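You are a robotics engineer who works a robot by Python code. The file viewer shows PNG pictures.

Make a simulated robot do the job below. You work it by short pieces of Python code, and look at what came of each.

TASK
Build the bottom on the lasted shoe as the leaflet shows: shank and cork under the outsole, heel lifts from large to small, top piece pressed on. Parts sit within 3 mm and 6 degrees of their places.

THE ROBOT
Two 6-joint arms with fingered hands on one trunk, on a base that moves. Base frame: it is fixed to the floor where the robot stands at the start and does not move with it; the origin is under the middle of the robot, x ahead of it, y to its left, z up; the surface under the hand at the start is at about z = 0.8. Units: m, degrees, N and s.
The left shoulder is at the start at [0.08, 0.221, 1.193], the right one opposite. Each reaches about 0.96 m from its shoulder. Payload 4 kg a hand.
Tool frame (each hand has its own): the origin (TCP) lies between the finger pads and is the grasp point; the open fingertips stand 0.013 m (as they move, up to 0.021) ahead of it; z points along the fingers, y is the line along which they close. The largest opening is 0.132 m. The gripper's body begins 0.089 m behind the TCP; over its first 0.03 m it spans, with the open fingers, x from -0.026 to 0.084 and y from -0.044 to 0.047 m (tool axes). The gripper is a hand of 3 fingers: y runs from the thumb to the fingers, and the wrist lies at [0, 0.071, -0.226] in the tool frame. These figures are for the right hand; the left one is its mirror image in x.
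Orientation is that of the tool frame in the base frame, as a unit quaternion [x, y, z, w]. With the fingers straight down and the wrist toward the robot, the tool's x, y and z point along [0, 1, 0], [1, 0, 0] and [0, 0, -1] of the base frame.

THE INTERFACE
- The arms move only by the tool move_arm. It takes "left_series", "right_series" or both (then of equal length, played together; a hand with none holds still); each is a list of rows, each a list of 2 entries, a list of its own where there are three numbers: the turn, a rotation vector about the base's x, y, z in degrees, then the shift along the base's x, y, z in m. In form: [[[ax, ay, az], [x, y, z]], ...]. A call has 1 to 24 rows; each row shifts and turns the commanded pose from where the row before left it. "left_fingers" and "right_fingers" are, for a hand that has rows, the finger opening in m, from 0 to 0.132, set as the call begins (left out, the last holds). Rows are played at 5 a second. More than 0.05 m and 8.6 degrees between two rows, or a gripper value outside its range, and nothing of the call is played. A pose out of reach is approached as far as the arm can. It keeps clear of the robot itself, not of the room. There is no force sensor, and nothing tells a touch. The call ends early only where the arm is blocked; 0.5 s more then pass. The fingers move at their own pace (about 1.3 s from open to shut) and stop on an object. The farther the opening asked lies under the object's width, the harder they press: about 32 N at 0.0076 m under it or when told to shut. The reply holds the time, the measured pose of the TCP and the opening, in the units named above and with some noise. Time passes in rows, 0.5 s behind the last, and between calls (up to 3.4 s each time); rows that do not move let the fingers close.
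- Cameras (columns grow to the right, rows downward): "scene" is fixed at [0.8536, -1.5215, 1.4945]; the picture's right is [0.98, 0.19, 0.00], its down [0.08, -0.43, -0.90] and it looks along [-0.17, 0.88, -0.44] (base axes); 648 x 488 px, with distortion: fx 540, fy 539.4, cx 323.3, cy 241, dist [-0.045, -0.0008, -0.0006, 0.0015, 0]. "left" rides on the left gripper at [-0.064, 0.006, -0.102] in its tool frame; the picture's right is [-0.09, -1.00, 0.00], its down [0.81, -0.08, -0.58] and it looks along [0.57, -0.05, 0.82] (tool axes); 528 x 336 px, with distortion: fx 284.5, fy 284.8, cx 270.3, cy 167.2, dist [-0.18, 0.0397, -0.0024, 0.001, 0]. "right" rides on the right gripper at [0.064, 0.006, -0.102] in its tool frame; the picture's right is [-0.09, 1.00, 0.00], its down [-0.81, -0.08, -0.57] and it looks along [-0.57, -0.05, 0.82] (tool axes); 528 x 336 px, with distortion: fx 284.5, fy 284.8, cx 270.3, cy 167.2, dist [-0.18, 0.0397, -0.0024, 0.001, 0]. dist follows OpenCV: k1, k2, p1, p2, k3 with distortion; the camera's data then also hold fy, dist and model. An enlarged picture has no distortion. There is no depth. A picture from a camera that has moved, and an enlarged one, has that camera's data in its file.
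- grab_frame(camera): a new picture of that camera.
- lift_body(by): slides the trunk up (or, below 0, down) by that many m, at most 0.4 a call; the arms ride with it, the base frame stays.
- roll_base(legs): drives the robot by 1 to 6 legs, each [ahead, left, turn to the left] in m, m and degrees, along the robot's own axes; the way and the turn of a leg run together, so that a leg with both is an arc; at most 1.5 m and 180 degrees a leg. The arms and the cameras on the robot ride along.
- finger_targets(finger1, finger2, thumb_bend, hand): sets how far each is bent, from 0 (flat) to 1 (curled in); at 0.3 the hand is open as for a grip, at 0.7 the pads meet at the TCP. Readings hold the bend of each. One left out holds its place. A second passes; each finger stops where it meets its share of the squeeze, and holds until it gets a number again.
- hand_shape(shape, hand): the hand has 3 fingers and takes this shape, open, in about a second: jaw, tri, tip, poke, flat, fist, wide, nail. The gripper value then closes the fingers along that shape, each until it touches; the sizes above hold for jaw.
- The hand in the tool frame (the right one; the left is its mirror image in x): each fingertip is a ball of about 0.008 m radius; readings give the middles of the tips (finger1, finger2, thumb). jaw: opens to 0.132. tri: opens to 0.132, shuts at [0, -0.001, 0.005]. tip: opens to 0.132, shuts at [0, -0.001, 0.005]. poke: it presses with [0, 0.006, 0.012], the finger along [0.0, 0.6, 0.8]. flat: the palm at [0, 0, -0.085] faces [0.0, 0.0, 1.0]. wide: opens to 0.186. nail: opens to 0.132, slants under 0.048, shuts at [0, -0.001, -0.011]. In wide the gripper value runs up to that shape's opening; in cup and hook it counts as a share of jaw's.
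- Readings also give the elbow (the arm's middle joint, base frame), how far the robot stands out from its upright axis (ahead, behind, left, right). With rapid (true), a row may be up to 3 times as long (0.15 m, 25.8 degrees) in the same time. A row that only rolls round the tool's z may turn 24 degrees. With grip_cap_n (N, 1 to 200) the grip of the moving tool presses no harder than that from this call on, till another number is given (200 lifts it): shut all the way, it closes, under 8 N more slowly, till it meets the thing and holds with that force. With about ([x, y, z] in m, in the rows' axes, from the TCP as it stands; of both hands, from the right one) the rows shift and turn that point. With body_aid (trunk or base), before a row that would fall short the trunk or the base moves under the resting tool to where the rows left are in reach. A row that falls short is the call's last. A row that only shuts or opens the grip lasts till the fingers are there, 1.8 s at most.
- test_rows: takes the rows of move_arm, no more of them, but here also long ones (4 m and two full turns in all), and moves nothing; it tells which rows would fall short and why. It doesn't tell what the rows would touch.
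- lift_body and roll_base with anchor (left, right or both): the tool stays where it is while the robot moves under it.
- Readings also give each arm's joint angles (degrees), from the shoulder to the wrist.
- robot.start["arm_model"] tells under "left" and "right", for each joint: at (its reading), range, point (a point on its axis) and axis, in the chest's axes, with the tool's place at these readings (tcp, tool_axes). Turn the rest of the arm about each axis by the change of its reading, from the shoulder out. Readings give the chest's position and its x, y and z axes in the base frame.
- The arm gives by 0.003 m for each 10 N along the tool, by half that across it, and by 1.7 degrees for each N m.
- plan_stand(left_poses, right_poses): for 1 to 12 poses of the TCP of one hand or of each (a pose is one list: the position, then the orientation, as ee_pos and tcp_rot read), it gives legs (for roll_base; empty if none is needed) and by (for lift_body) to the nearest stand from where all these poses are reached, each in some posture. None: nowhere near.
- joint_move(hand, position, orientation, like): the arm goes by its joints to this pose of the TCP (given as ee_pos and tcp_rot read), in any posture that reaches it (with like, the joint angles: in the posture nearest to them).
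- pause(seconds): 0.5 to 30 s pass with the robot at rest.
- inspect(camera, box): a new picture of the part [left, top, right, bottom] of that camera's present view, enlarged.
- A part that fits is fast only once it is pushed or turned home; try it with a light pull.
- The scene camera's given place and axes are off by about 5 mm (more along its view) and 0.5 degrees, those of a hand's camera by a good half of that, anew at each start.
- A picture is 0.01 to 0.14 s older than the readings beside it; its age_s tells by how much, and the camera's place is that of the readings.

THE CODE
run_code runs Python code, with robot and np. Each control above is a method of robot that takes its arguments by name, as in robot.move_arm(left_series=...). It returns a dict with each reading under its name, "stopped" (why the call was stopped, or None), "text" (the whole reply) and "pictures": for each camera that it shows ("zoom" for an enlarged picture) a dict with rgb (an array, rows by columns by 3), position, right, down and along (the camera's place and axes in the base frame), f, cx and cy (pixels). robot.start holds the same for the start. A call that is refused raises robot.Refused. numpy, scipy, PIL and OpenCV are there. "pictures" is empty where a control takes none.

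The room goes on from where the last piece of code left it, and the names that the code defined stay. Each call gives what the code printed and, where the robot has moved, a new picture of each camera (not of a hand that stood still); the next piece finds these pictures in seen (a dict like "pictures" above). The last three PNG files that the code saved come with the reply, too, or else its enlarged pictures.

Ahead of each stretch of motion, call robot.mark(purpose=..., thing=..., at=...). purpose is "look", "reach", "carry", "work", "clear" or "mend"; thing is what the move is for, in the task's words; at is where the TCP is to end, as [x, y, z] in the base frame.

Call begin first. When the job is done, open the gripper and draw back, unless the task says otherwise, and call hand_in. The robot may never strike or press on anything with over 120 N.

Request:
begin()

```text
The code runs in /workdir/runs/start0.
clock: 0.0
left_ee_pos: [0.281, 0.4285, 0.6626]
left_tcp_rot: [0.685, 0.686, 0.246, -0.004]
left_grip_width: 0.1321
left_shape: jaw
left_bend: [0.3, 0.3, 0.3]
left_fingertips: [[-0.0117, 0.0738, 0.0051], [0.0124, 0.0741, 0.0045], [0.0003, -0.0748, 0.004]]
left_joint angles: [33.2, -22.9, 0.0, 128.0, -28.3, -110.6, -34.8]
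left_elbow: [-0.0119, 0.1608, 0.8339]
right_ee_pos: [0.2297, -0.2513, 1.3152]
right_tcp_rot: [0.707, 0.708, -0.001, -0.002]
right_grip_width: 0.1318
right_shape: jaw
right_bend: [0.3, 0.3, 0.3]
right_fingertips: [[0.0125, 0.0745, 0.005], [-0.0118, 0.0741, 0.0054], [0.0001, -0.0754, 0.0039]]
right_joint angles: [7.7, 90.3, 0.0, 122.7, 5.2, 107.3, -4.4]
right_elbow: [0.45, -0.272, 1.235]
trunk travel left (down, up): [-0.446, 0.394]
robot x, y, heading: [0.0043, -0.001, -0.3]
stands out: [0.529, 0.29, 0.447, 0.328]
chest position: [0.0022, -0.0005, 1.1928]
chest axes: [[1.0, 0.0, -0.0017], [0.0, 1.0, 0.0001], [0.0017, -0.0001, 1.0]]
at 0 s; pictures: scene, right, left
```

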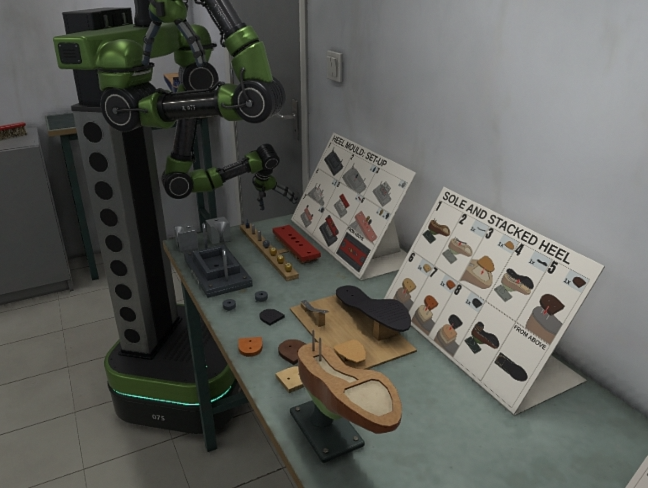

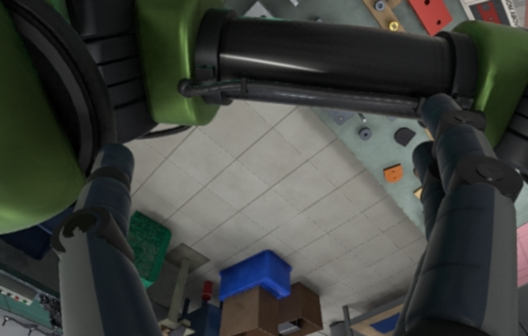

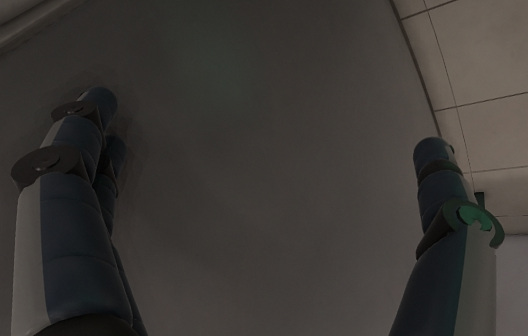

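```python
from PIL import Image
import json
print({k:v for k,v in robot.start.items() if k not in('pictures','text')})
def zoom(cam,box,name):
    r=robot.inspect(camera=cam,box=box)
    p=r['pictures']['zoom']
    Image.fromarray(p['rgb']).save(name)
    print(name,p['rgb'].shape,{k:v for k,v in p.items() if k!='rgb'})
    return p
z1=zoom('scene',[380,180,610,420],'leaf.png')
z2=zoom('scene',[220,270,430,470],'parts.png')
```

```text
{'stopped': None, 'clock': 0.0, 'left_ee_pos': [0.281, 0.4285, 0.6626], 'left_tcp_rot': [0.685, 0.686, 0.246, -0.004], 'left_grip_width': 0.1321, 'left_shape': 'jaw', 'left_bend': [0.3, 0.3, 0.3], 'left_fingertips': [[-0.0117, 0.0738, 0.0051], [0.0124, 0.0741, 0.0045], [0.0003, -0.0748, 0.004]], 'left_joint angles': [33.2, -22.9, 0.0, 128.0, -28.3, -110.6, -34.8], 'left_elbow': [-0.0119, 0.1608, 0.8339], 'right_ee_pos': [0.2297, -0.2513, 1.3152], 'right_tcp_rot': [0.707, 0.708, -0.001, -0.002], 'right_grip_width': 0.1318, 'right_shape': 'jaw', 'right_bend': [0.3, 0.3, 0.3], 'right_fingertips': [[0.0125, 0.0745, 0.005], [-0.0118, 0.0741, 0.0054], [0.0001, -0.0754, 0.0039]], 'right_joint angles': [7.7, 90.3, 0.0, 122.7, 5.2, 107.3, -4.4], 'right_elbow': [0.45, -0.272, 1.235], 'trunk travel left (down, up)': [-0.446, 0.394], 'robot x, y, heading': [0.0043, -0.001, -0.3], 'stands out': [0.529, 0.29, 0.447, 0.328], 'chest position': [0.0022, -0.0005, 1.1928], 'chest axes': [[1.0, 0.0, -0.0017], [0.0, 1.0, 0.0001], [0.0017, -0.0001, 1.0]], 'arm_model': {'left': {'at': [33.17, -22.9, 0.0, 127.95, -28.31, -110.59, -34.83], 'range': [[-107.0, 107.0], [-66.0, 124.0], [0.0, 0.0], [2.0, 147.0], [-164.0, 164.0], [-115.0, 115.0], [-172.0, 172.0]], 'point': [[0.0778, 0.221, 0.1039], [0.0779, 0.221, 0.0002], [0.0415, 0.197, -0.1035], [-0.0143, 0.1602, -0.3601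], [0.0824, 0.2235, -0.3682], [0.2703, 0.3463, -0.3074], [0.2461, 0.3675, -0.3696]], 'axis': [[-0.0017, 0.0001, 1.0], [0.5471, -0.8371, 0.001], [0.0, 0.0, 0.0], [0.5471, -0.8371, 0.001], [-0.8079, -0.5284, -0.2611], [0.5856, -0.6696, -0.4568], [0.3464, -0.3028, 0.8879]], 'slides': [False, False, False, False, False, False, False], 'tcp': [0.2798, 0.4283, -0.529], 'tool_axes': [[-0.0621, 0.937, 0.3437], [0.9397, -0.0612, 0.3365], [0.3363, 0.3439, -0.8767]]}, 'right': {'at': [7.72, 90.25, 0.0, 122.71, 5.18, 107.27, -4.39], 'range': [[-107.0, 107.0], [-66.0, 124.0], [0.0, 0.0], [2.0, 147.0], [-164.0, 164.0], [-115.0, 115.0], [-172.0, 172.0]], 'point': [[0.0778, -0.2207, 0.1039], [0.0779, -0.2207, 0.0003], [0.1894, -0.2358, 0.001], [0.4493, -0.271, 0.0405], [0.4217, -0.2673, 0.153], [0.2959, -0.2503, 0.3479], [0.2511, -0.2503, 0.2942]], 'axis': [[0.0017, -0.0001, -1.0], [-0.1343, -0.9909, -0.0001], [0.0, 0.0, 0.0], [-0.1343, -0.9909, -0.0001], [-0.5406, 0.0732, 0.8381], [-0.0588, -0.9971, 0.0492], [-0.641, -0.0001, -0.7676]], 'slides': [False, False, False, False, False, False, False], 'tcp': [0.2258, -0.2503, 0.1221], 'tool_axes': [[0.0, 1.0, -0.0001], [1.0, 0.0, 0.0024], [0.0024, -0.0001, -1.0]]}}}
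leaf.png (488, 648, 3) {'position': array([ 0.8536, -1.5215,  1.4945]), 'right': array([0.9811, 0.1934, 0.    ]), 'down': array([ 0.0846, -0.429 , -0.8993]), 'along': array([-0.1739,  0.8823, -0.4373]), 'f': 1078.6, 'cx': -23.8, 'cy': 123.2, 'age_s': 0.092}
parts.png (488, 648, 3) {'position': array([ 0.8536, -1.5215,  1.4945]), 'right': array([0.9811, 0.1934, 0.    ]), 'down': array([ 0.0846, -0.429 , -0.8993]), 'along': array([-0.1739,  0.8823, -0.4373]), 'f': 1298.1, 'cx': 320.4, 'cy': -69.9, 'age_s': 0.092}
at 0 s; pictures: leaf.png, parts.png
```

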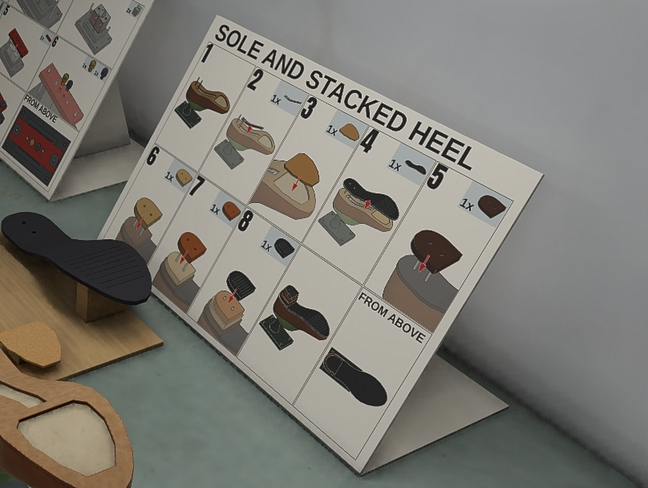

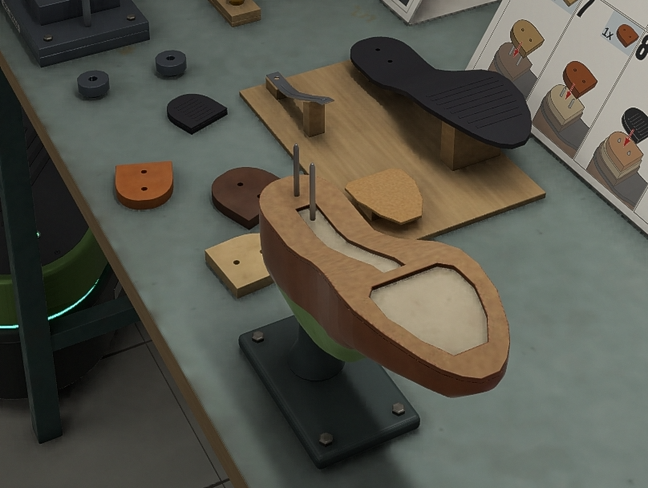

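```python
z=zoom('scene',[415,205,523,287],'l1.png')
z=zoom('scene',[490,235,598,345],'l2.png')
z=zoom('scene',[385,260,493,365],'l3.png')
```

```text
l1.png (488, 648, 3) {'position': array([ 0.8536, -1.5215,  1.4945]), 'right': array([0.9811, 0.1934, 0.    ]), 'down': array([ 0.0846, -0.429 , -0.8993]), 'along': array([-0.1739,  0.8823, -0.4373]), 'f': 3189.6, 'cx': -539.9, 'cy': 213.8, 'age_s': 0.092}
l2.png (488, 648, 3) {'position': array([ 0.8536, -1.5215,  1.4945]), 'right': array([0.9811, 0.1934, 0.    ]), 'down': array([ 0.0846, -0.429 , -0.8993]), 'along': array([-0.1739,  0.8823, -0.4373]), 'f': 2361.4, 'cx': -649.3, 'cy': 26.1, 'age_s': 0.092}
l3.png (488, 648, 3) {'position': array([ 0.8536, -1.5215,  1.4945]), 'right': array([0.9811, 0.1934, 0.    ]), 'down': array([ 0.0846, -0.429 , -0.8993]), 'along': array([-0.1739,  0.8823, -0.4373]), 'f': 2485.6, 'cx': -210.7, 'cy': -87.5, 'age_s': 0.092}
at 0 s; pictures: l1.png, l2.png, l3.png
```

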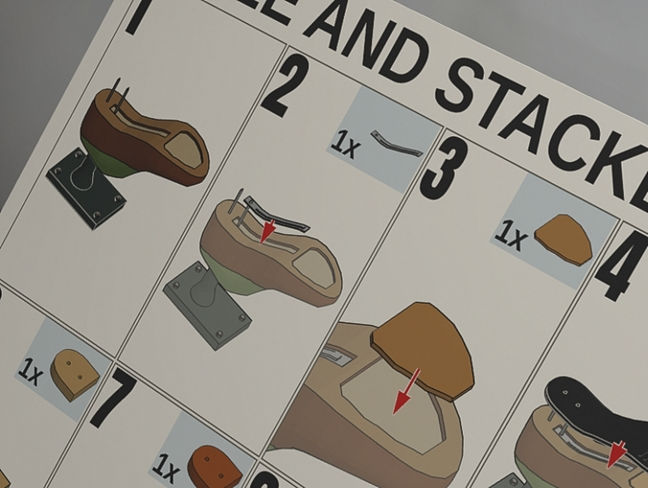

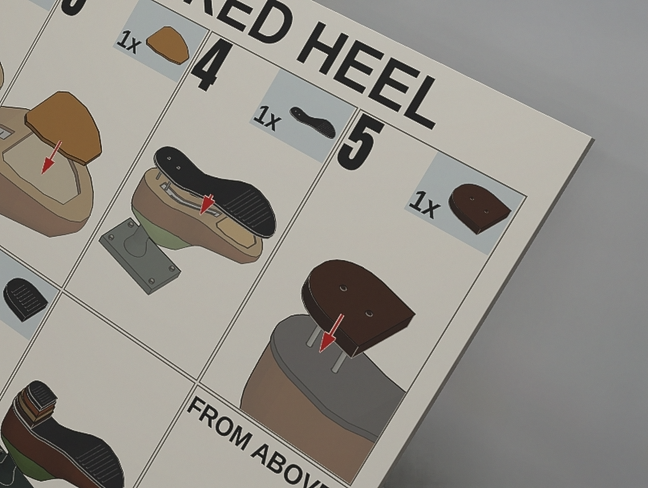

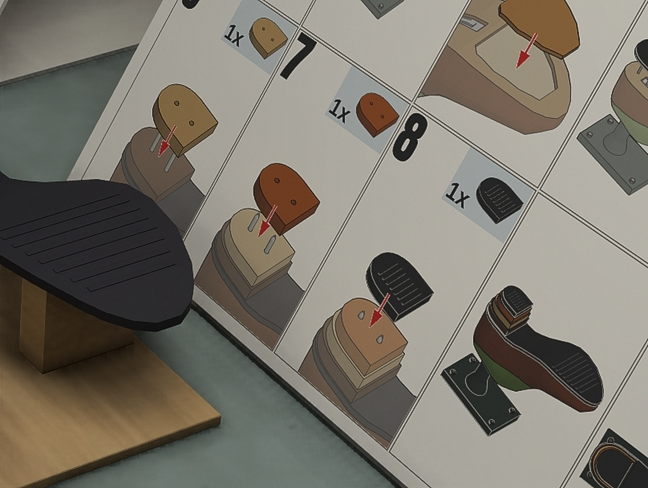

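```python
z=zoom('scene',[450,310,558,392],'l4.png')
za=zoom('scene',[228,305,336,396],'p1.png')
zb=zoom('scene',[285,275,420,375],'p2.png')
```

```text
l4.png (488, 648, 3) {'position': array([ 0.8536, -1.5215,  1.4945]), 'right': array([0.9811, 0.1934, 0.    ]), 'down': array([ 0.0846, -0.429 , -0.8993]), 'along': array([-0.1739,  0.8823, -0.4373]), 'f': 3147.7, 'cx': -737.4, 'cy': -404.1, 'age_s': 0.092}
p1.png (488, 648, 3) {'position': array([ 0.8536, -1.5215,  1.4945]), 'right': array([0.9811, 0.1934, 0.    ]), 'down': array([ 0.0846, -0.429 , -0.8993]), 'along': array([-0.1739,  0.8823, -0.4373]), 'f': 2861.8, 'cx': 544.7, 'cy': -340.1, 'age_s': 0.092}
p2.png (488, 648, 3) {'position': array([ 0.8536, -1.5215,  1.4945]), 'right': array([0.9811, 0.1934, 0.    ]), 'down': array([ 0.0846, -0.429 , -0.8993]), 'along': array([-0.1739,  0.8823, -0.4373]), 'f': 2582.9, 'cx': 184.0, 'cy': -159.9, 'age_s': 0.092}
at 0 s; pictures: l4.png, p1.png, p2.png
```

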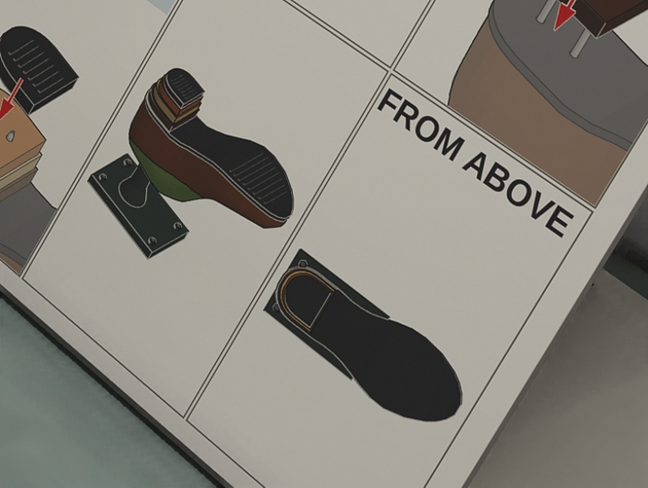

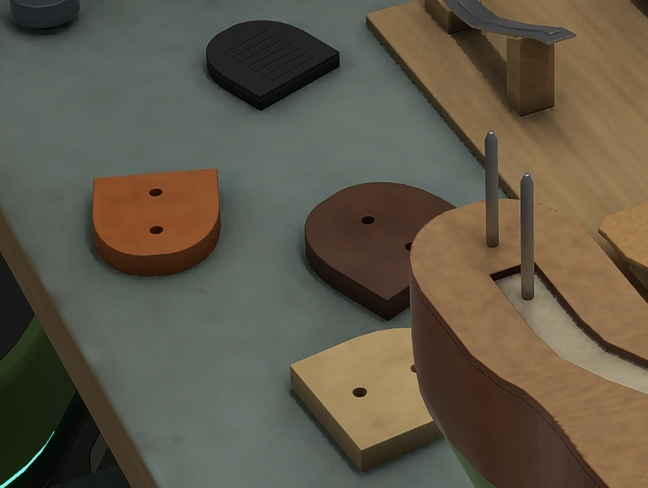

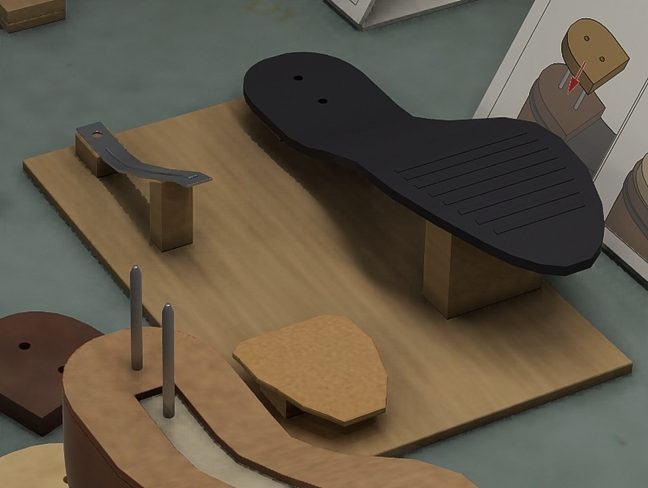

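```python
import cv2
from scipy.spatial.transform import Rotation as R
np.set_printoptions(precision=4,suppress=True,linewidth=150)
def ray(p,uv):
    uv=np.array(uv,float)
    if 'dist' in p and p.get('dist') is not None:
        K=np.array([[p['f'],0,p['cx']],[0,p.get('fy',p['f']),p['cy']],[0,0,1]])
        n=cv2.undistortPointsIter(uv.reshape(1,1,2),K,np.array(p['dist']),None,None,(cv2.TERM_CRITERIA_COUNT|cv2.TERM_CRITERIA_EPS,50,1e-9)).ravel()
    else:
        n=np.array([(uv[0]-p['cx'])/p['f'],(uv[1]-p['cy'])/p.get('fy',p['f'])])
    d=n[0]*np.array(p['right'])+n[1]*np.array(p['down'])+np.array(p['along'])
    return np.array(p['position']),d/np.linalg.norm(d)
def onz(p,uv,z):
    o,d=ray(p,uv); return o+d*(z-o[2])/d[2]
def proj(p,X):
    X=np.atleast_2d(X)-np.array(p['position'])
    M=np.array([p['right'],p['down'],p['along']])
    c=X@M.T
    x=c[:,0]/c[:,2];y=c[:,1]/c[:,2]
    if p.get('dist') is not None:
        k1,k2,p1,p2,k3=p['dist'];r2=x*x+y*y
        rad=1+k1*r2+k2*r2*r2+k3*r2**3
        x,y=x*rad+2*p1*x*y+p2*(r2+2*x*x),y*rad+p1*(r2+2*y*y)+2*p2*x*y
    return np.c_[p['f']*x+p['cx'],p.get('fy',p['f'])*y+p['cy']]
def tri(obs):
    A=np.zeros((3,3));b=np.zeros(3);rs=[]
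    for p,uv in obs:
        o,d=ray(p,uv);M=np.eye(3)-np.outer(d,d);A+=M;b+=M@o;rs.append((o,d))
    X=np.linalg.solve(A,b)
    return X,[float(np.linalg.norm(np.cross(X-o,d))) for o,d in rs]
S0=robot.start['pictures']['scene'];R0=robot.start['pictures']['right']
print({k:v for k,v in R0.items() if k!='rgb'})
for n,uv,z in [('orange',(155,211),0.81),('top',(270,60),0.806),('brown',(385,232),0.81),('tan',(385,380),0.81)]:
    print(n,onz(za,uv,z))
for n,uv,z in [('board',(24,163),0.806),('board',(632,366),0.806),('shank h',(97,132),0.83),('shank t',(200,180),0.845),('cork',(315,365),0.83),('sole h',(298,78),0.85),('toe',(585,265),0.85)]:
    print(n,onz(zb,uv,z))
for n,uv,z in [('base',(240,345),0.8),('base',(322,470),0.8),('base',(421,425),0.8),('post',(318,370),0.81),('table edge',(0,60),0.8),('table edge',(245,485),0.8)]:
    print(n,onz(z2,uv,z))
for z in (0.88,0.9,0.92,0.94,0.96):
    print(z,onz(z2,(297,195),z),onz(z2,(313,220),z),onz(z2,(480,385),z))
zr=zoom('right',[330,90,440,210],'r1.png')
zs=zoom('scene',[280,325,420,465],'s1.png')
```

```text
{'position': array([ 0.2367, -0.1862,  1.4166]), 'right': array([ 0.9958, -0.0911,  0.0003]), 'down': array([-0.0748, -0.8159,  0.5733]), 'along': array([-0.052 , -0.5709, -0.8194]), 'f': 284.5, 'cx': 270.3, 'cy': 167.2, 'fy': 284.8, 'dist': array([-0.18  ,  0.0397, -0.0024,  0.001 ,  0.    ]), 'model': 'radial', 'age_s': 0.038}
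orange [ 0.5271 -0.6544  0.81  ]
top [ 0.5402 -0.5386  0.806 ]
brown [ 0.6187 -0.6499  0.81  ]
tan [ 0.6397 -0.7339  0.81  ]
board [ 0.5729 -0.4986  0.806 ]
board [ 0.8686 -0.6021  0.806 ]
shank h [ 0.6102 -0.5014  0.83  ]
shank t [ 0.6704 -0.5548  0.845 ]
cork [ 0.739  -0.6589  0.83  ]
sole h [ 0.7014 -0.4666  0.85  ]
toe [ 0.8452 -0.5945  0.85  ]
base [ 0.6546 -0.8189  0.8   ]
base [ 0.7359 -0.9188  0.8   ]
base [ 0.7952 -0.8683  0.8   ]
post [ 0.718  -0.8421  0.81  ]
table edge [ 0.3168 -0.4788  0.8   ]
table edge [ 0.689  -0.9403  0.8   ]
0.88 [ 0.6811 -0.7383  0.88  ] [ 0.6989 -0.7652  0.88  ] [ 0.8343 -0.9043  0.88  ]
0.9 [ 0.6867 -0.7638  0.9   ] [ 0.704  -0.7898  0.9   ] [ 0.8349 -0.9244  0.9   ]
0.92 [ 0.6923 -0.7893  0.92  ] [ 0.709  -0.8144  0.92  ] [ 0.8356 -0.9445  0.92  ]
0.94 [ 0.6979 -0.8148  0.94  ] [ 0.714 -0.839  0.94 ] [ 0.8362 -0.9646  0.94  ]
0.96 [ 0.7035 -0.8402  0.96  ] [ 0.7191 -0.8637  0.96  ] [ 0.8368 -0.9847  0.96  ]
r1.png (335, 528, 3) {'position': array([ 0.2367, -0.1862,  1.4166]), 'right': array([ 0.9958, -0.0911,  0.0003]), 'down': array([-0.0748, -0.8159,  0.5733]), 'along': array([-0.052 , -0.5709, -0.8194]), 'f': 735.3, 'cx': -51.4, 'cy': 215.0, 'age_s': 0.038}
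s1.png (488, 648, 3) {'position': array([ 0.8536, -1.5215,  1.4945]), 'right': array([0.9811, 0.1934, 0.    ]), 'down': array([ 0.0846, -0.429 , -0.8993]), 'along': array([-0.1739,  0.8823, -0.4373]), 'f': 1852.3, 'cx': 232.0, 'cy': -289.1, 'age_s': 0.092}
at 0 s; pictures: r1.png, s1.png
```

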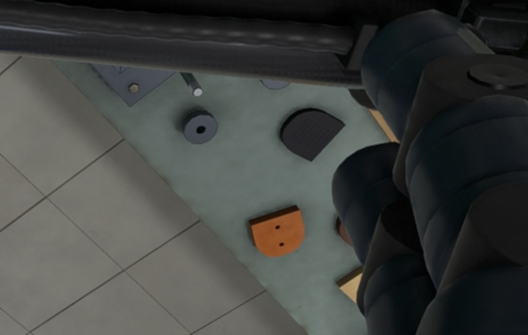

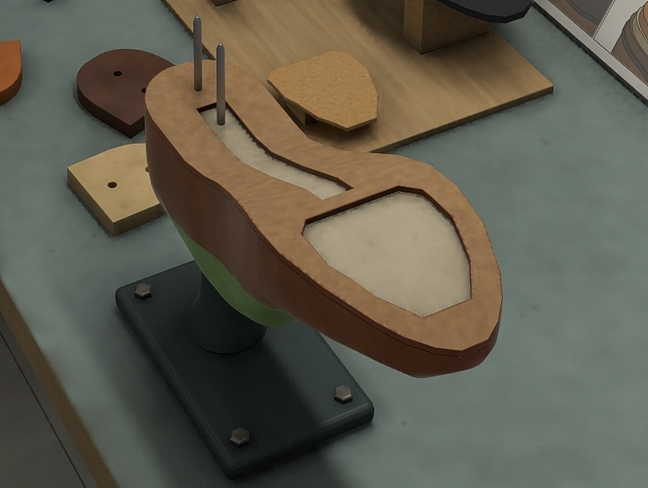

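```python
for uv in [(164,243),(300,487),(215,345),(320,215),(648,420)]:
    print('scene',uv,onz(S0,uv,0.8))
for uv in [(211,450),(108,390),(160,432),(232,410)]:
    print('floor',uv,onz(S0,uv,0.0))
for uv in [(310,108),(420,215),(500,335),(470,270)]:
    print('right',uv,onz(R0,uv,0.8))
for uv in [(220,300),(290,295),(140,250),(200,290),(320,325),(380,310),(30,300)]:
    print('right floor',uv,onz(R0,uv,0.0),onz(R0,uv,0.3))
print(tri([(za,(155,192)),(zr,(277,227))]),tri([(za,(156,230)),(zr,(282,244))]),tri([(za,(262,95)),(zr,(312,161))]))
Image.fromarray(R0['rgb']).resize((1584,1008),Image.LANCZOS).save('a.png')
Image.fromarray(S0['rgb']).resize((1296,976),Image.LANCZOS).save('b.png')
```

```text
scene (164, 243) [ 0.1215 -0.224   0.8   ]
scene (300, 487) [ 0.7085 -0.9703  0.8   ]
scene (215, 345) [ 0.4501 -0.6581  0.8   ]
scene (320, 215) [0.5293 0.0683 0.8   ]
scene (648, 420) [ 1.2807 -0.7213  0.8   ]
floor (211, 450) [ 0.1963 -0.2461  0.    ]
floor (108, 390) [-0.3322 -0.0376  0.    ]
floor (160, 432) [-0.0201 -0.2044  0.    ]
floor (232, 410) [ 0.2019 -0.0416  0.    ]
right (310, 108) [ 0.3049 -0.4569  0.8   ]
right (420, 215) [ 0.6581 -0.8466  0.8   ]
right (500, 335) [ 1.5727 -2.0982  0.8   ]
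right (470, 270) [ 0.9878 -1.2225  0.8   ]
right floor (220, 300) [-0.4856 -2.7008  0.    ] [-0.3326 -2.1682  0.3   ]
right floor (290, 295) [ 0.1971 -2.6533  0.    ] [ 0.2055 -2.1308  0.3   ]
right floor (140, 250) [-0.9978 -1.9049  0.    ] [-0.7364 -1.5409  0.3   ]
right floor (200, 290) [-0.6374 -2.5112  0.    ] [-0.4523 -2.0188  0.3   ]
right floor (320, 325) [ 0.5015 -3.3624  0.    ] [ 0.4454 -2.6897  0.3   ]
right floor (380, 310) [ 1.1397 -3.1307  0.    ] [ 0.9485 -2.5071  0.3   ]
right floor (30, 300) [-2.9859 -2.9011  0.    ] [-2.3034 -2.3262  0.3   ]
(array([ 0.5265, -0.6499,  0.8159]), [0.0005604294337922479, 0.0005604294337922493]) (array([ 0.5348, -0.6725,  0.8158]), [0.0010066883272828154, 0.0010066883272828867]) (array([ 0.5481, -0.5753,  0.814 ]), [0.00036760419831261584, 0.00036760419831277495])
at 0 s; pictures: a.png, b.png
```

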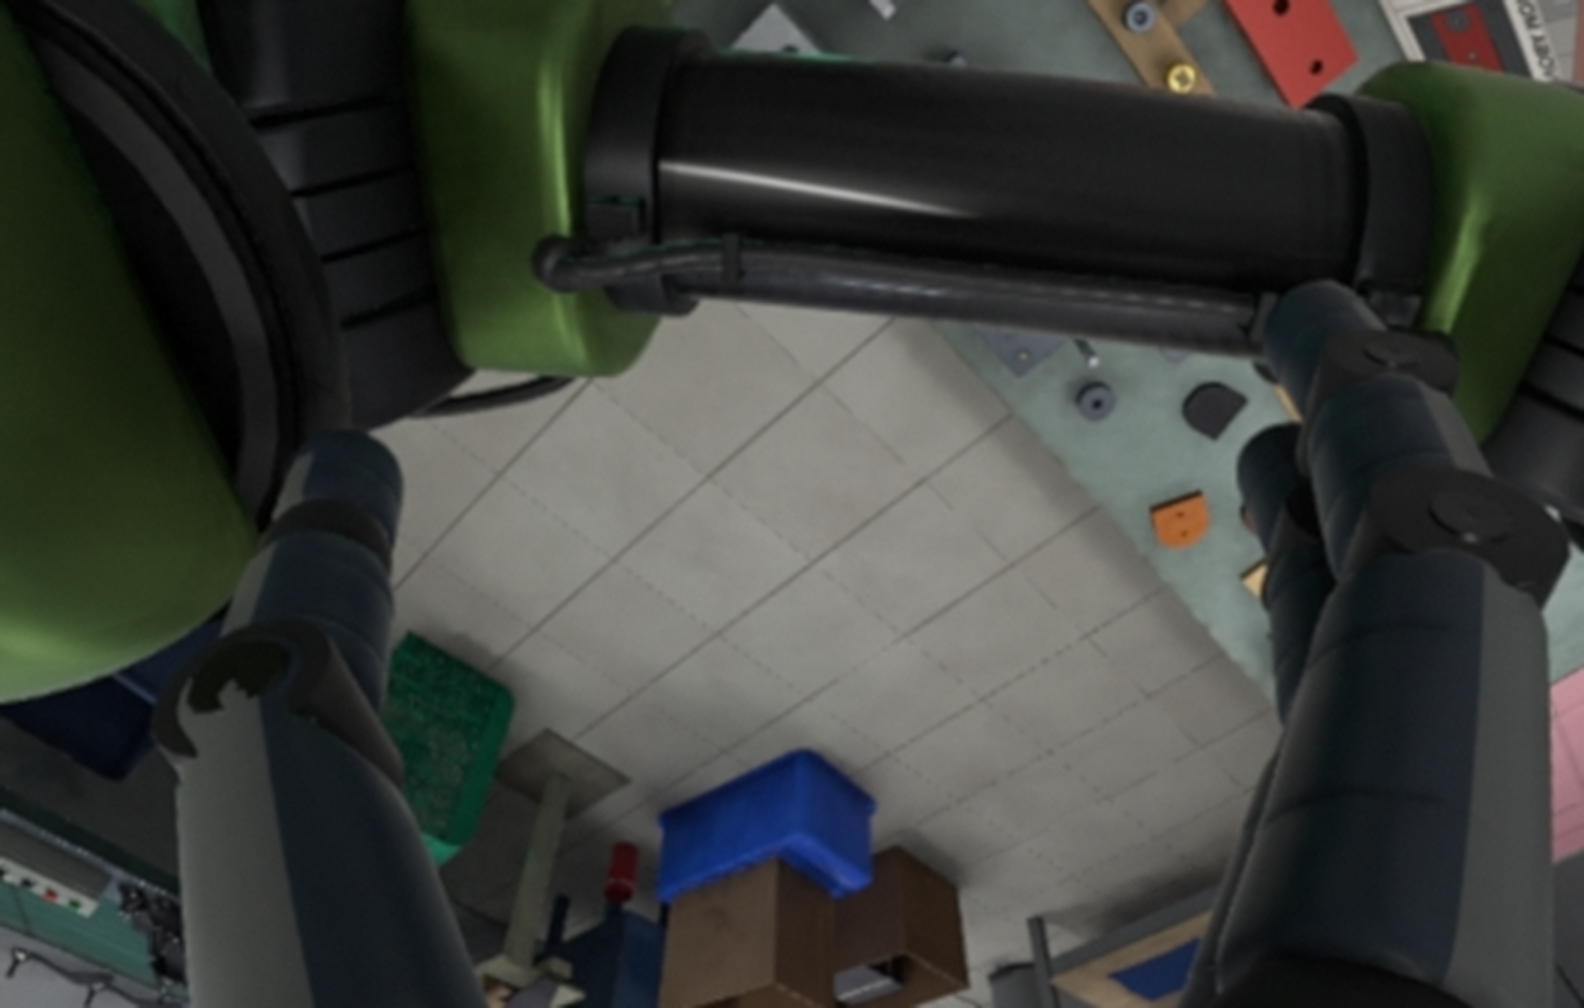

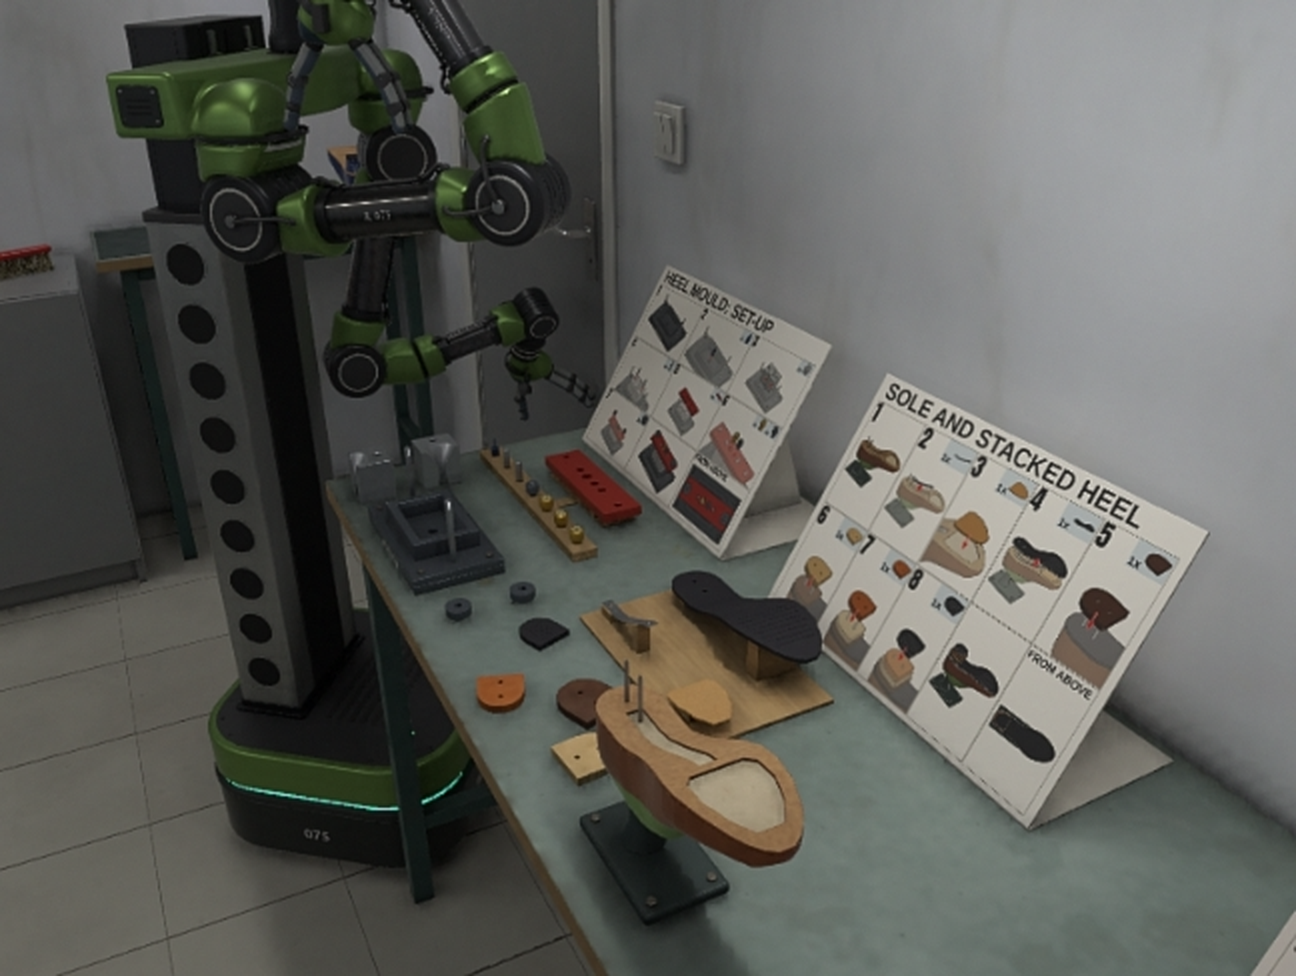

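```python
from scipy.optimize import least_squares
AM=robot.start['arm_model']
IDX=[0,1,3,4,5,6]
def fk(q,hand='right',pts=False):
    m=AM[hand];T=np.eye(4);P=[]
    for k,i in enumerate(IDX):
        a=np.array(m['axis'][i]);a=a/np.linalg.norm(a);p=np.array(m['point'][i])
        P.append(T[:3,:3]@p+T[:3,3])
        Rm=R.from_rotvec(a*np.radians(q[k]-m['at'][i])).as_matrix()
        J=np.eye(4);J[:3,:3]=Rm;J[:3,3]=p-Rm@p
        T=T@J
    pos=T[:3,:3]@np.array(m['tcp'])+T[:3,3]
    Rt=T[:3,:3]@np.array(m['tool_axes']).T
    return (pos,Rt,np.array(P)) if pts else (pos,Rt)
LO=np.array([AM['right']['range'][i][0] for i in IDX]);HI=np.array([AM['right']['range'][i][1] for i in IDX])
def ik(pos,Rt,q0,hand='right',bounded=True):
    def f(q):
        p,Rm=fk(q,hand)
        return np.r_[(p-pos)*5,R.from_matrix(Rm@Rt.T).as_rotvec()]
    if bounded: s=least_squares(f,np.clip(q0,LO+.01,HI-.01),bounds=(LO,HI),x_scale=57,max_nfev=40)
    else: s=least_squares(f,q0,x_scale=57,max_nfev=40)
    return s.x,np.linalg.norm(s.fun)
def Rdown(yaw):
    # tool z down, tool y at heading yaw (deg)
    y=np.array([np.cos(np.radians(yaw)),np.sin(np.radians(yaw)),0]);z=np.array([0,0,-1.]);return np.c_[np.cross(y,z),y,z]
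print(fk([7.72,90.25,122.71,5.18,107.27,-4.39]))
import time;t=time.time()
for H in (1.35,1.5):
  for d in (0.4,0.55):
    print('H',H,'d',d)
    for zz in (0.81,1.02):
      q=np.array([0,30,80,0,60,0.])
      for yaw in range(0,361,30):
        q,e=ik(np.array([0.078+d,-0.22,zz-H]),Rdown(yaw),q,bounded=False)
        print('   ',zz,yaw,q.round(0),round(e,3),'elbow z',round(fk(q,pts=True)[2][2][2]+H,2))
print(time.time()-t)
```

```text
(array([ 0.2258, -0.2503,  0.1221]), array([[ 0.    ,  1.    ,  0.0024],
       [ 1.    ,  0.    , -0.0001],
       [-0.0001,  0.0024, -1.    ]]))
H 1.35 d 0.4
    0.81 0 [ -0.  14.  89.   0. 217.   0.] 0.0 elbow z 1.0
    0.81 30 [ -4.  13.  90. -24. 222. -39.] 0.0 elbow z 0.99
    0.81 60 [ -8.   9.  95. -38. 235. -69.] 0.0 elbow z 0.99
    0.81 90 [-10.   4. 101. -42. 252. -93.] 0.0 elbow z 0.98
    0.81 120 [ -10.   -1.  108.  -37.  270. -116.] 0.0 elbow z 0.97
    0.81 150 [  -6.   -6.  112.  -23.  286. -144.] 0.0 elbow z 0.97
    0.81 180 [  -0.   -7.  114.   -0.  293. -180.] 0.0 elbow z 0.97
    0.81 210 [   6.   -6.  112.   23.  286. -216.] 0.0 elbow z 0.97
    0.81 240 [   9.   -1.  108.   37.  270. -244.] 0.0 elbow z 0.97
    0.81 270 [  10.    4.  101.   42.  252. -267.] 0.0 elbow z 0.98
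    0.81 300 [   8.    9.   95.   38.  235. -291.] 0.0 elbow z 0.99
    0.81 330 [   4.   13.   90.   25.  222. -321.] 0.0 elbow z 0.99
    0.81 360 [  -0.   14.   89.    0.  217. -360.] 0.0 elbow z 1.0
    1.02 0 [ -0.  26. 108.   1. 185.   1.] 0.0 elbow z 1.03
    1.02 30 [ -4.  25. 110. -66. 198. -85.] 0.0 elbow z 1.03
    1.02 60 [  -8.   23.  115.  -66.  214. -106.] 0.0 elbow z 1.02
    1.02 90 [ -10.   19.  121.  -57.  229. -123.] 0.0 elbow z 1.01
    1.02 120 [ -10.   15.  128.  -43.  242. -140.] 0.0 elbow z 1.0
    1.02 150 [  -6.   11.  133.  -24.  251. -159.] 0.0 elbow z 0.99
    1.02 180 [  -0.   10.  135.   -0.  255. -180.] 0.0 elbow z 0.99
    1.02 210 [   6.   11.  133.   23.  251. -201.] 0.0 elbow z 0.99
    1.02 240 [   9.   15.  128.   43.  242. -220.] 0.0 elbow z 1.0
    1.02 270 [  10.   19.  121.   57.  229. -237.] 0.0 elbow z 1.01
    1.02 300 [   8.   23.  115.   66.  214. -254.] 0.0 elbow z 1.02
    1.02 330 [   4.   25.  110.   66.  198. -275.] 0.0 elbow z 1.03
    1.02 360 [  -0.   26.  108.    1.  185. -359.] 0.0 elbow z 1.03
H 1.35 d 0.55
    0.81 0 [ -0.  72. -18.   0. 266.   0.] 0.0 elbow z 1.27
    0.81 30 [ -3.  73. -23. -17. 272. -20.] 0.0 elbow z 1.28
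    0.81 60 [ -6.  77. -32. -33. 286. -36.] 0.0 elbow z 1.3
    0.81 90 [ -7.  81. -44. -50. 304. -47.] 0.0 elbow z 1.33
    0.81 120 [ -7.  84. -53. -74. 322. -50.] 0.0 elbow z 1.35
    0.81 150 [  -4.   86.  -60. -112.  337.  -38.] 0.0 elbow z 1.36
    0.81 180 [  -0.   86.  -63. -180.  344.   -0.] 0.0 elbow z 1.36
    0.81 210 [   4.   86.  -60. -247.  337.   38.] 0.0 elbow z 1.36
    0.81 240 [   7.   84.  -54. -286.  322.   50.] 0.0 elbow z 1.35
    0.81 270 [   7.   81.  -44. -310.  304.   47.] 0.0 elbow z 1.33
    0.81 300 [   6.   77.  -32. -327.  286.   36.] 0.0 elbow z 1.3
    0.81 330 [   3.   73.  -23. -343.  272.   20.] 0.0 elbow z 1.28
    0.81 360 [  -0.   72.  -18. -360.  266.    0.] 0.0 elbow z 1.27
    1.02 0 [ -0. 102. -46.   0. 264.   0.] 0.0 elbow z 1.47
    1.02 30 [ -3. 103. -49. -17. 269. -21.] 0.0 elbow z 1.47
    1.02 60 [ -6. 106. -56. -32. 281. -39.] 0.0 elbow z 1.49
    1.02 90 [ -7. 110. -65. -47. 299. -53.] 0.0 elbow z 1.51
    1.02 120 [ -7. 113. -74. -64. 319. -63.] 0.0 elbow z 1.53
    1.02 150 [ -4. 115. -80. -88. 339. -65.] 0.0 elbow z 1.55
    1.02 180 [  -0.  116.  -82. -180.  354.   -0.] 0.0 elbow z 1.55
    1.02 210 [   4.  115.  -80. -272.  339.   65.] 0.0 elbow z 1.55
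    1.02 240 [   7.  113.  -74. -296.  319.   63.] 0.0 elbow z 1.53
    1.02 270 [   7.  110.  -65. -313.  299.   53.] 0.0 elbow z 1.51
    1.02 300 [   6.  106.  -56. -328.  281.   40.] 0.0 elbow z 1.49
    1.02 330 [   3.  103.  -49. -343.  269.   22.] 0.0 elbow z 1.48
    1.02 360 [  -0.  102.  -46. -360.  264.    0.] 0.0 elbow z 1.47
H 1.5 d 0.4
    0.81 0 [ -0.  62. -35.   0. 293.   0.] 0.0 elbow z 1.36
    0.81 30 [ -4.  62. -37. -18. 296. -12.] 0.0 elbow z 1.36
    0.81 60 [ -8.  64. -43. -38. 305. -20.] 0.0 elbow z 1.37
    0.81 90 [-10.  65. -50. -64. 315. -21.] 0.0 elbow z 1.38
    0.81 120 [ -10.   65.  -57. -100.  322.  -13.] 0.0 elbow z 1.38
    0.81 150 [  -6.   65.  -62. -141.  323.   -4.] 0.0 elbow z 1.38
    0.81 180 [  -0.   65.  -64. -180.  322.    0.] 0.0 elbow z 1.38
    0.81 210 [   6.   65.  -62. -219.  323.    4.] 0.0 elbow z 1.38
    0.81 240 [   9.   65.  -57. -260.  322.   13.] 0.0 elbow z 1.38
    0.81 270 [  10.   65.  -50. -296.  315.   21.] 0.0 elbow z 1.38
    0.81 300 [   8.   64.  -43. -322.  305.   20.] 0.0 elbow z 1.37
    0.81 330 [   4.   62.  -37. -342.  296.   12.] 0.0 elbow z 1.36
    0.81 360 [  -0.   62.  -35. -360.  293.    0.] 0.0 elbow z 1.36
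    1.02 0 [ -0.  16.  96.   0. 208.   0.] 0.0 elbow z 1.15
    1.02 30 [ -4.  15.  98. -30. 214. -46.] 0.0 elbow z 1.15
    1.02 60 [ -8.  11. 103. -43. 228. -77.] 0.0 elbow z 1.14
    1.02 90 [ -10.    7.  109.  -45.  244. -100.] 0.0 elbow z 1.13
    1.02 120 [ -10.    1.  115.  -37.  262. -122.] 0.0 elbow z 1.13
    1.02 150 [  -6.   -3.  120.  -22.  277. -148.] 0.0 elbow z 1.12
    1.02 180 [  -0.   -5.  122.   -0.  283. -180.] 0.0 elbow z 1.12
    1.02 210 [   6.   -3.  120.   22.  277. -212.] 0.0 elbow z 1.12
    1.02 240 [   9.    1.  115.   37.  262. -238.] 0.0 elbow z 1.13
    1.02 270 [  10.    7.  109.   45.  244. -260.] 0.0 elbow z 1.13
    1.02 300 [   8.   11.  103.   43.  228. -283.] 0.0 elbow z 1.14
    1.02 330 [   4.   15.   98.   30.  214. -314.] 0.0 elbow z 1.15
    1.02 360 [  -0.   16.   96.    0.  208. -360.] 0.0 elbow z 1.15
H 1.5 d 0.55
    0.81 0 [ -0.  46.  12.   0. 269.   0.] 0.184 elbow z 1.27
    0.81 30 [ -3.  46.  12. -17. 272. -22.] 0.162 elbow z 1.27
    0.81 60 [ -6.  45.  12. -32. 279. -42.] 0.101 elbow z 1.26
    0.81 90 [ -7.  44.  12. -43. 291. -62.] 0.009 elbow z 1.26
    0.81 120 [ -7.  28.  42. -43. 300. -94.] 0.0 elbow z 1.19
    0.81 150 [  -4.   21.   53.  -31.  316. -129.] 0.0 elbow z 1.16
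    0.81 180 [  -0.   19.   57.   -0.  324. -180.] 0.0 elbow z 1.16
    0.81 210 [   4.   21.   53.   31.  316. -231.] 0.0 elbow z 1.16
    0.81 240 [   7.   28.   42.   43.  300. -265.] 0.0 elbow z 1.19
    0.81 270 [   7.   44.   12.   43.  291. -298.] 0.008 elbow z 1.26
    0.81 300 [   6.   45.   12.   32.  279. -318.] 0.1 elbow z 1.26
    0.81 330 [   3.   46.   12.   17.  272. -338.] 0.162 elbow z 1.27
    0.81 360 [  -0.   46.   12.    0.  269. -360.] 0.184 elbow z 1.27
    1.02 0 [ -0.  82. -31.   0. 269.   0.] 0.0 elbow z 1.49
    1.02 30 [ -3.  84. -34. -17. 273. -20.] 0.0 elbow z 1.5
    1.02 60 [ -6.  87. -42. -33. 286. -36.] 0.0 elbow z 1.52
    1.02 90 [ -7.  90. -52. -50. 304. -47.] 0.0 elbow z 1.54
    1.02 120 [ -7.  93. -62. -73. 322. -51.] 0.0 elbow z 1.56
    1.02 150 [  -4.   95.  -68. -110.  337.  -41.] 0.0 elbow z 1.57
    1.02 180 [  -0.   95.  -70. -180.  345.   -0.] 0.0 elbow z 1.57
    1.02 210 [   4.   95.  -68. -250.  337.   41.] 0.0 elbow z 1.57
    1.02 240 [   7.   93.  -62. -287.  322.   51.] 0.0 elbow z 1.56
    1.02 270 [   7.   90.  -52. -310.  304.   47.] 0.0 elbow z 1.54
    1.02 300 [   6.   87.  -42. -327.  287.   36.] 0.0 elbow z 1.52
    1.02 330 [   3.   84.  -34. -343.  274.   20.] 0.0 elbow z 1.5
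    1.02 360 [  -0.   82.  -31. -360.  269.    0.] 0.0 elbow z 1.49
2.2507290840148926
at 0 s; pictures: none, as the robot has not moved
```

```python
def track(H,d,zz,hand='right'):
    out=[]
    q=np.array([8,20,60,43,-50,100.])
    res={}
    for seq in (range(240,530,15),range(225,185,-15)):
        q=np.array([8,20,60,43,-50,100.])
        for yaw in seq:
            q2,e=ik(np.array([0.078+d,-0.22,zz-H]),Rdown(yaw),q)
            if e<1e-3: q=q2
            res[yaw]=(np.min(np.r_[q2-LO,HI-q2]) if e<1e-3 else -1,q2)
    return res
for H in (1.45,1.52,1.58):
  for zz in (0.81,0.93,1.01):
    for d in (0.3,0.38,0.46,0.54,0.62):
      r=track(H,d,zz)
      print(H,zz,d,' '.join('%3d'%r[k][0] for k in sorted(r)))
print('            ',' '.join('%3d'%k for k in sorted(r)))
un=np.array([0.628,-0.778,0]);nn=np.array([0.778,0.628,0]);C0=np.array([0.1215,-0.224,0])
def hd(v): return np.degrees(np.arctan2(v[1],v[0]))
for n,a,b in [('tan',(291,367),(362,450)),('top',(262,95),(340,53)),('orange',(93,179),(217,169))]:
    A=onz(za,a,0.814);B=onz(za,b,0.814);print(n,A,B,np.linalg.norm(A-B),hd(B-A))
A=onz(za,(367,220),0.815);B=onz(za,(412,247),0.815);print('brown',A,B,hd(B-A),np.linalg.norm(A-B))
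A=onz(za,(417,369),0.815);B=onz(za,(359,392),0.815);print('tan',A,B,hd(B-A),np.linalg.norm(A-B))
```

```text
1.45 0.81 0.3  17  38  39  36  26  16   8   0  -1  -1  -1  -1  -1  -1  -1   0   7  16  26  36  39  38  17
1.45 0.81 0.38  15  35  47  37  27  18  10   2  -1  -1  -1  -1  -1  -1  -1   2  10  18  27  37  47  36  15
1.45 0.81 0.46  14  34  49  40  31  22  14   7   1  -1  -1  -1  -1  -1   1   7  14  22  30  40  49  35  14
1.45 0.81 0.54  15  35  53  45  36  29  23  19  -1  -1  -1  -1  -1  -1  -1  -1  -1  -1  -1  23  18  10  -1
1.45 0.81 0.62  18  39  33  18  -1  -1  -1  -1  -1  -1  -1  -1  -1  -1  -1  -1  -1  -1  -1   2  -1  -1  -1
1.45 0.93 0.3  11  18  20  20  10   1  -1  -1  -1  -1  -1  -1  -1  -1  -1  -1  -1  -1  -1  -1  -1  -1  -1
1.45 0.93 0.38   9  26  30  21  12   3  -1  -1  -1  -1  -1  -1  -1  -1  -1  -1  -1  -1  -1  -1  -1  -1  -1
1.45 0.93 0.46   9  25  32  24  15   6  -1  -1  -1  -1  -1  -1  -1  -1  -1  -1  -1  -1  -1  -1  -1  -1  -1
1.45 0.93 0.54   9  26  36  28  20  12   4  -1  -1  -1  -1  -1  -1  -1  -1  -1   4  12  20  28  36  26  10
1.45 0.93 0.62  10  28  43  36  28  21  16  10  -1  -1  -1  -1  -1  -1  -1  10  -1  -1  -1  -1  -1  -1  -1
1.45 1.01 0.3   6   7   9   9   0  -1  -1  -1  -1  -1  -1  -1  -1  -1  -1  -1  -1  -1  -1  -1  -1  -1  -1
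1.45 1.01 0.38   6  19  18  10   2  -1  -1  -1  -1  -1  -1  -1  -1  -1  -1  -1  -1  -1  -1  -1  -1  -1  -1
1.45 1.01 0.46   6  20  21  14   6  -1  -1  -1  -1  -1  -1  -1  -1  -1  -1  -1  -1  -1  -1  -1  -1  -1  -1
1.45 1.01 0.54   7  21  25  18  11   3  -1  -1  -1  -1  -1  -1  -1  -1  -1  -1  -1  -1  -1  -1  -1  -1  -1
1.45 1.01 0.62   8  24  32  26  18  11   4  -1  -1  -1  -1  -1  -1  -1  -1  -1  -1  -1  -1  -1  -1  -1  -1
1.52 0.81 0.3  22  46  49  45  35  25  17  10   5   0  -1  -1  -1   0   4  10  17  25  35  45  49  46  22
1.52 0.81 0.38  19  42  57  47  37  28  20  13   8   4   1   1   1   4   8  13  20  28  37  46  57  43  20
1.52 0.81 0.46  19  42  59  50  41  32  26  20  17  15  15  16  15  15  17  20  25  32  41  50  59  42  19
1.52 0.81 0.54  21  45  43  36  24  -1  -1  -1  -1  -1  -1  -1  -1  -1  -1  -1  -1  -1  -1  -1  -1  -1  -1
1.52 0.81 0.62  -1  -1  -1  -1  -1  -1  -1  -1  -1  -1  -1  -1  -1  -1  -1  -1  -1  -1  -1  -1  -1  -1  -1
1.52 0.93 0.3  14  29  30  30  20  10   1  -1  -1  -1  -1  -1  -1  -1  -1  -1   1  10  19  30  30  29  15
1.52 0.93 0.38  12  31  40  31  21  12   3  -1  -1  -1  -1  -1  -1  -1  -1  -1   3  12  21  30  40  31  13
1.52 0.93 0.46  12  30  42  33  24  15   7   0  -1  -1  -1  -1  -1  -1  -1  -1   7  15  24  33  42  30  12
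1.52 0.93 0.54  12  31  46  38  29  21  14   8   3   1  -1  -1  -1  -1  -1  -1  -1  -1  -1  -1  -1  -1  -1
1.52 0.93 0.62  14  34  49  42  32  -1  -1  -1  -1  -1  -1  -1  -1  -1  -1  -1  -1  -1  -1  -1  -1  -1  -1
1.52 1.01 0.3  11  17  18  19   9   0  -1  -1  -1  -1  -1  -1  -1  -1  -1  -1  -1  -1  -1  -1  -1  -1  -1
1.52 1.01 0.38   9  25  28  20  11   2  -1  -1  -1  -1  -1  -1  -1  -1  -1  -1  -1  -1  -1  -1  -1  -1  -1
1.52 1.01 0.46   9  25  31  23  14   5  -1  -1  -1  -1  -1  -1  -1  -1  -1  -1  -1   5  14  20  14   6  -1
1.52 1.01 0.54   9  25  35  27  19  11   3  -1  -1  -1  -1  -1  -1  -1  -1  -1   3  11  19  27  35  26   9
1.52 1.01 0.62  10  28  41  34  27  20  14  12  -1  -1  -1  -1  -1  -1  -1  -1  -1  -1  -1  -1  -1  -1  -1
1.58 0.81 0.3  29  51  53  53  43  34  26  20  15  12   9   9   9  12  15  20  26  34  43  53  53  51  29
1.58 0.81 0.38  26  51  65  55  46  37  30  25  21  18  17  17  17  18  21  25  30  37  45  55  65  51  26
1.58 0.81 0.46  27  50  47  42  34  23  -1  -1  -1  -1  -1  -1  -1  -1  -1  -1  -1  -1  -1  30  29  22   8
1.58 0.81 0.54  13  -1  -1  -1  -1  -1  -1  -1  -1  -1  -1  -1  -1  -1  -1  -1  -1  -1  -1  -1  -1  -1   7
1.58 0.81 0.62  -1  -1  -1  -1  -1  -1  -1  -1  -1  -1  -1  -1  -1  -1  -1  -1  -1  -1  -1  -1  -1  -1  -1
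1.58 0.93 0.3  18  39  41  38  27  18   9   1  -1  -1  -1  -1  -1  -1  -1   1   9  17  27  37  41  40  18
1.58 0.93 0.38  15  36  48  39  29  19  11   4  -1  -1  -1  -1  -1  -1  -1   4  11  19  29  38  48  36  16
1.58 0.93 0.46  15  35  50  41  32  23  15   9   3  -1  -1  -1  -1  -1   3   9  15  23  32  41  50  35  15
1.58 0.93 0.54  15  37  54  46  38  31  25  21  -1  -1  -1  -1  -1  -1  -1  21  25  31  38  46  54  37  16
1.58 0.93 0.62  19  36  27  -1  -1  -1  -1  -1  -1  -1  -1  -1  -1  -1  -1  -1  -1  -1  -1  -1  -1  -1  -1
1.58 1.01 0.3  13  26  27  27  17   7  -1  -1  -1  -1  -1  -1  -1  -1  -1  -1  -1   7  17  21  17   9  -1
1.58 1.01 0.38  12  30  37  28  18   9   0  -1  -1  -1  -1  -1  -1  -1  -1  -1   0   9  18  28  37  30  12
1.58 1.01 0.46  11  29  39  30  21  13   4  -1  -1  -1  -1  -1  -1  -1  -1  -1   4  12  21  30  39  29  11
1.58 1.01 0.54  11  29  43  35  26  18  11   4  -1  -1  -1  -1  -1  -1  -1  -1  -1  -1  26  35  43  30  11
1.58 1.01 0.62  13  32  50  43  36  27  -1  -1  -1  -1  -1  -1  -1  -1  -1  -1  -1  -1  -1  -1  -1  -1  -1
             195 210 225 240 255 270 285 300 315 330 345 360 375 390 405 420 435 450 465 480 495 510 525
tan [ 0.606  -0.7382  0.814 ] [ 0.642  -0.7756  0.814 ] 0.05191340854114875 -46.07106413176343
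top [ 0.5478 -0.5755  0.814 ] [ 0.5715 -0.5392  0.814 ] 0.0433735746381865 56.81017994559347
orange [ 0.4984 -0.6443  0.814 ] [ 0.5446 -0.6285  0.814 ] 0.04887615361694373 18.94781373293686
brown [ 0.6118 -0.6503  0.815 ] [ 0.6328 -0.6633  0.815 ] -31.6971376101904 0.02471789920342792
tan [ 0.6511 -0.7316  0.815 ] [ 0.6338 -0.7477  0.815 ] -137.23519608596462 0.023647079882560516
at 0 s; pictures: none, as the robot has not moved
```

```python
def B(u,n,z): return C0+u*un+n*nn+np.array([0,0,z])
def UN(X): X=np.array(X); return np.array([(X-C0)@un,(X-C0)@nn,X[...,2]]).T
poses={'shank':(0.564,0.21,0.84,222),'shankH':(0.564,0.21,0.98,222),'shankP':(0.9,0.085,0.94,219),'cork':(0.728,0.207,0.83,222),'corkP':(0.99,0.085,0.95,219),
'sole':(0.6,0.31,0.85,222),'soleH':(0.6,0.31,0.98,222),'brown':(0.648,0.117,0.812,238),'heelH':(0.845,0.085,1.02,219),'tan':(0.727,0.079,0.812,404),'tanH':(0.727,0.079,0.88,404),'tanP':(0.845,0.085,1.01,489),
'orange':(0.596,0.044,0.812,379),'orangeH':(0.596,0.044,0.86,379),'top':(0.513,0.126,0.81,237),'topH':(0.513,0.126,0.92,237)}
def anaik(pos,Rt,rel):
    q0=np.array([np.degrees(np.arctan2(-(pos[1]+0.22),pos[0]-0.078)),15,70,0,-70,0.])
    q0[3]=-40*np.sin(np.radians(rel)); q0[5]=np.clip(360-rel,-165,165)
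    return ik(pos,Rt,q0)
def evalstand(us,ns,H,psi=10,show=False):
    head=38.9+psi;Rb=R.from_euler('z',head,degrees=True).as_matrix()
    sh=B(us,ns,H);ch=sh-Rb@np.array([0.078,-0.2207,0]);m=[]
    for k,(u,n,z,yaw) in poses.items():
        P=B(u,n,z);rel=yaw-hd(P-sh)
        q,e=anaik(Rb.T@(P-ch),Rb.T@Rdown(yaw),rel)
        mg=np.min(np.r_[q-LO,HI-q]) if e<2e-3 else -e*100
        m.append(mg)
        if show: print(k,q.round(0),round(mg,1),'rel',round(rel))
    if show: print('centre',ch,UN(ch),head)
    return min(m),list(poses)[int(np.argmin(m))]
for H in (1.52,1.55,1.58):
  for ns in (-0.17,-0.2,-0.23):
    print(H,ns,[(us,)+tuple(round(x,1) if not isinstance(x,str) else x for x in evalstand(us,ns,H)) for us in (0.42,0.46,0.5)])
```

```text
1.52 -0.17 [(0.42, np.float64(-16.6), 'orangeH'), (0.46, np.float64(-17.7), 'orangeH'), (0.5, np.float64(-17.9), 'orangeH')]
1.52 -0.2 [(0.42, np.float64(-17.7), 'orangeH'), (0.46, np.float64(-18.8), 'orangeH'), (0.5, np.float64(-19.1), 'orangeH')]
1.52 -0.23 [(0.42, np.float64(-18.2), 'orangeH'), (0.46, np.float64(-19.4), 'orangeH'), (0.5, np.float64(-19.7), 'orangeH')]
1.55 -0.17 [(0.42, np.float64(-8.5), 'orangeH'), (0.46, np.float64(-9.9), 'orangeH'), (0.5, np.float64(-10.3), 'orangeH')]
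1.55 -0.2 [(0.42, np.float64(-9.2), 'orangeH'), (0.46, np.float64(-10.6), 'orangeH'), (0.5, np.float64(-11.1), 'orangeH')]
1.55 -0.23 [(0.42, np.float64(-9.1), 'orangeH'), (0.46, np.float64(-10.7), 'orangeH'), (0.5, np.float64(-11.2), 'orangeH')]
1.58 -0.17 [(0.42, np.float64(-0.7), 'corkP'), (0.46, np.float64(-1.3), 'orangeH'), (0.5, np.float64(-2.0), 'orangeH')]
1.58 -0.2 [(0.42, np.float64(-3.7), 'corkP'), (0.46, np.float64(-1.5), 'orangeH'), (0.5, np.float64(-2.3), 'orangeH')]
1.58 -0.23 [(0.42, np.float64(-7.2), 'corkP'), (0.46, np.float64(-0.9), 'orangeH'), (0.5, np.float64(-1.8), 'orangeH')]
at 0 s; pictures: none, as the robot has not moved
```

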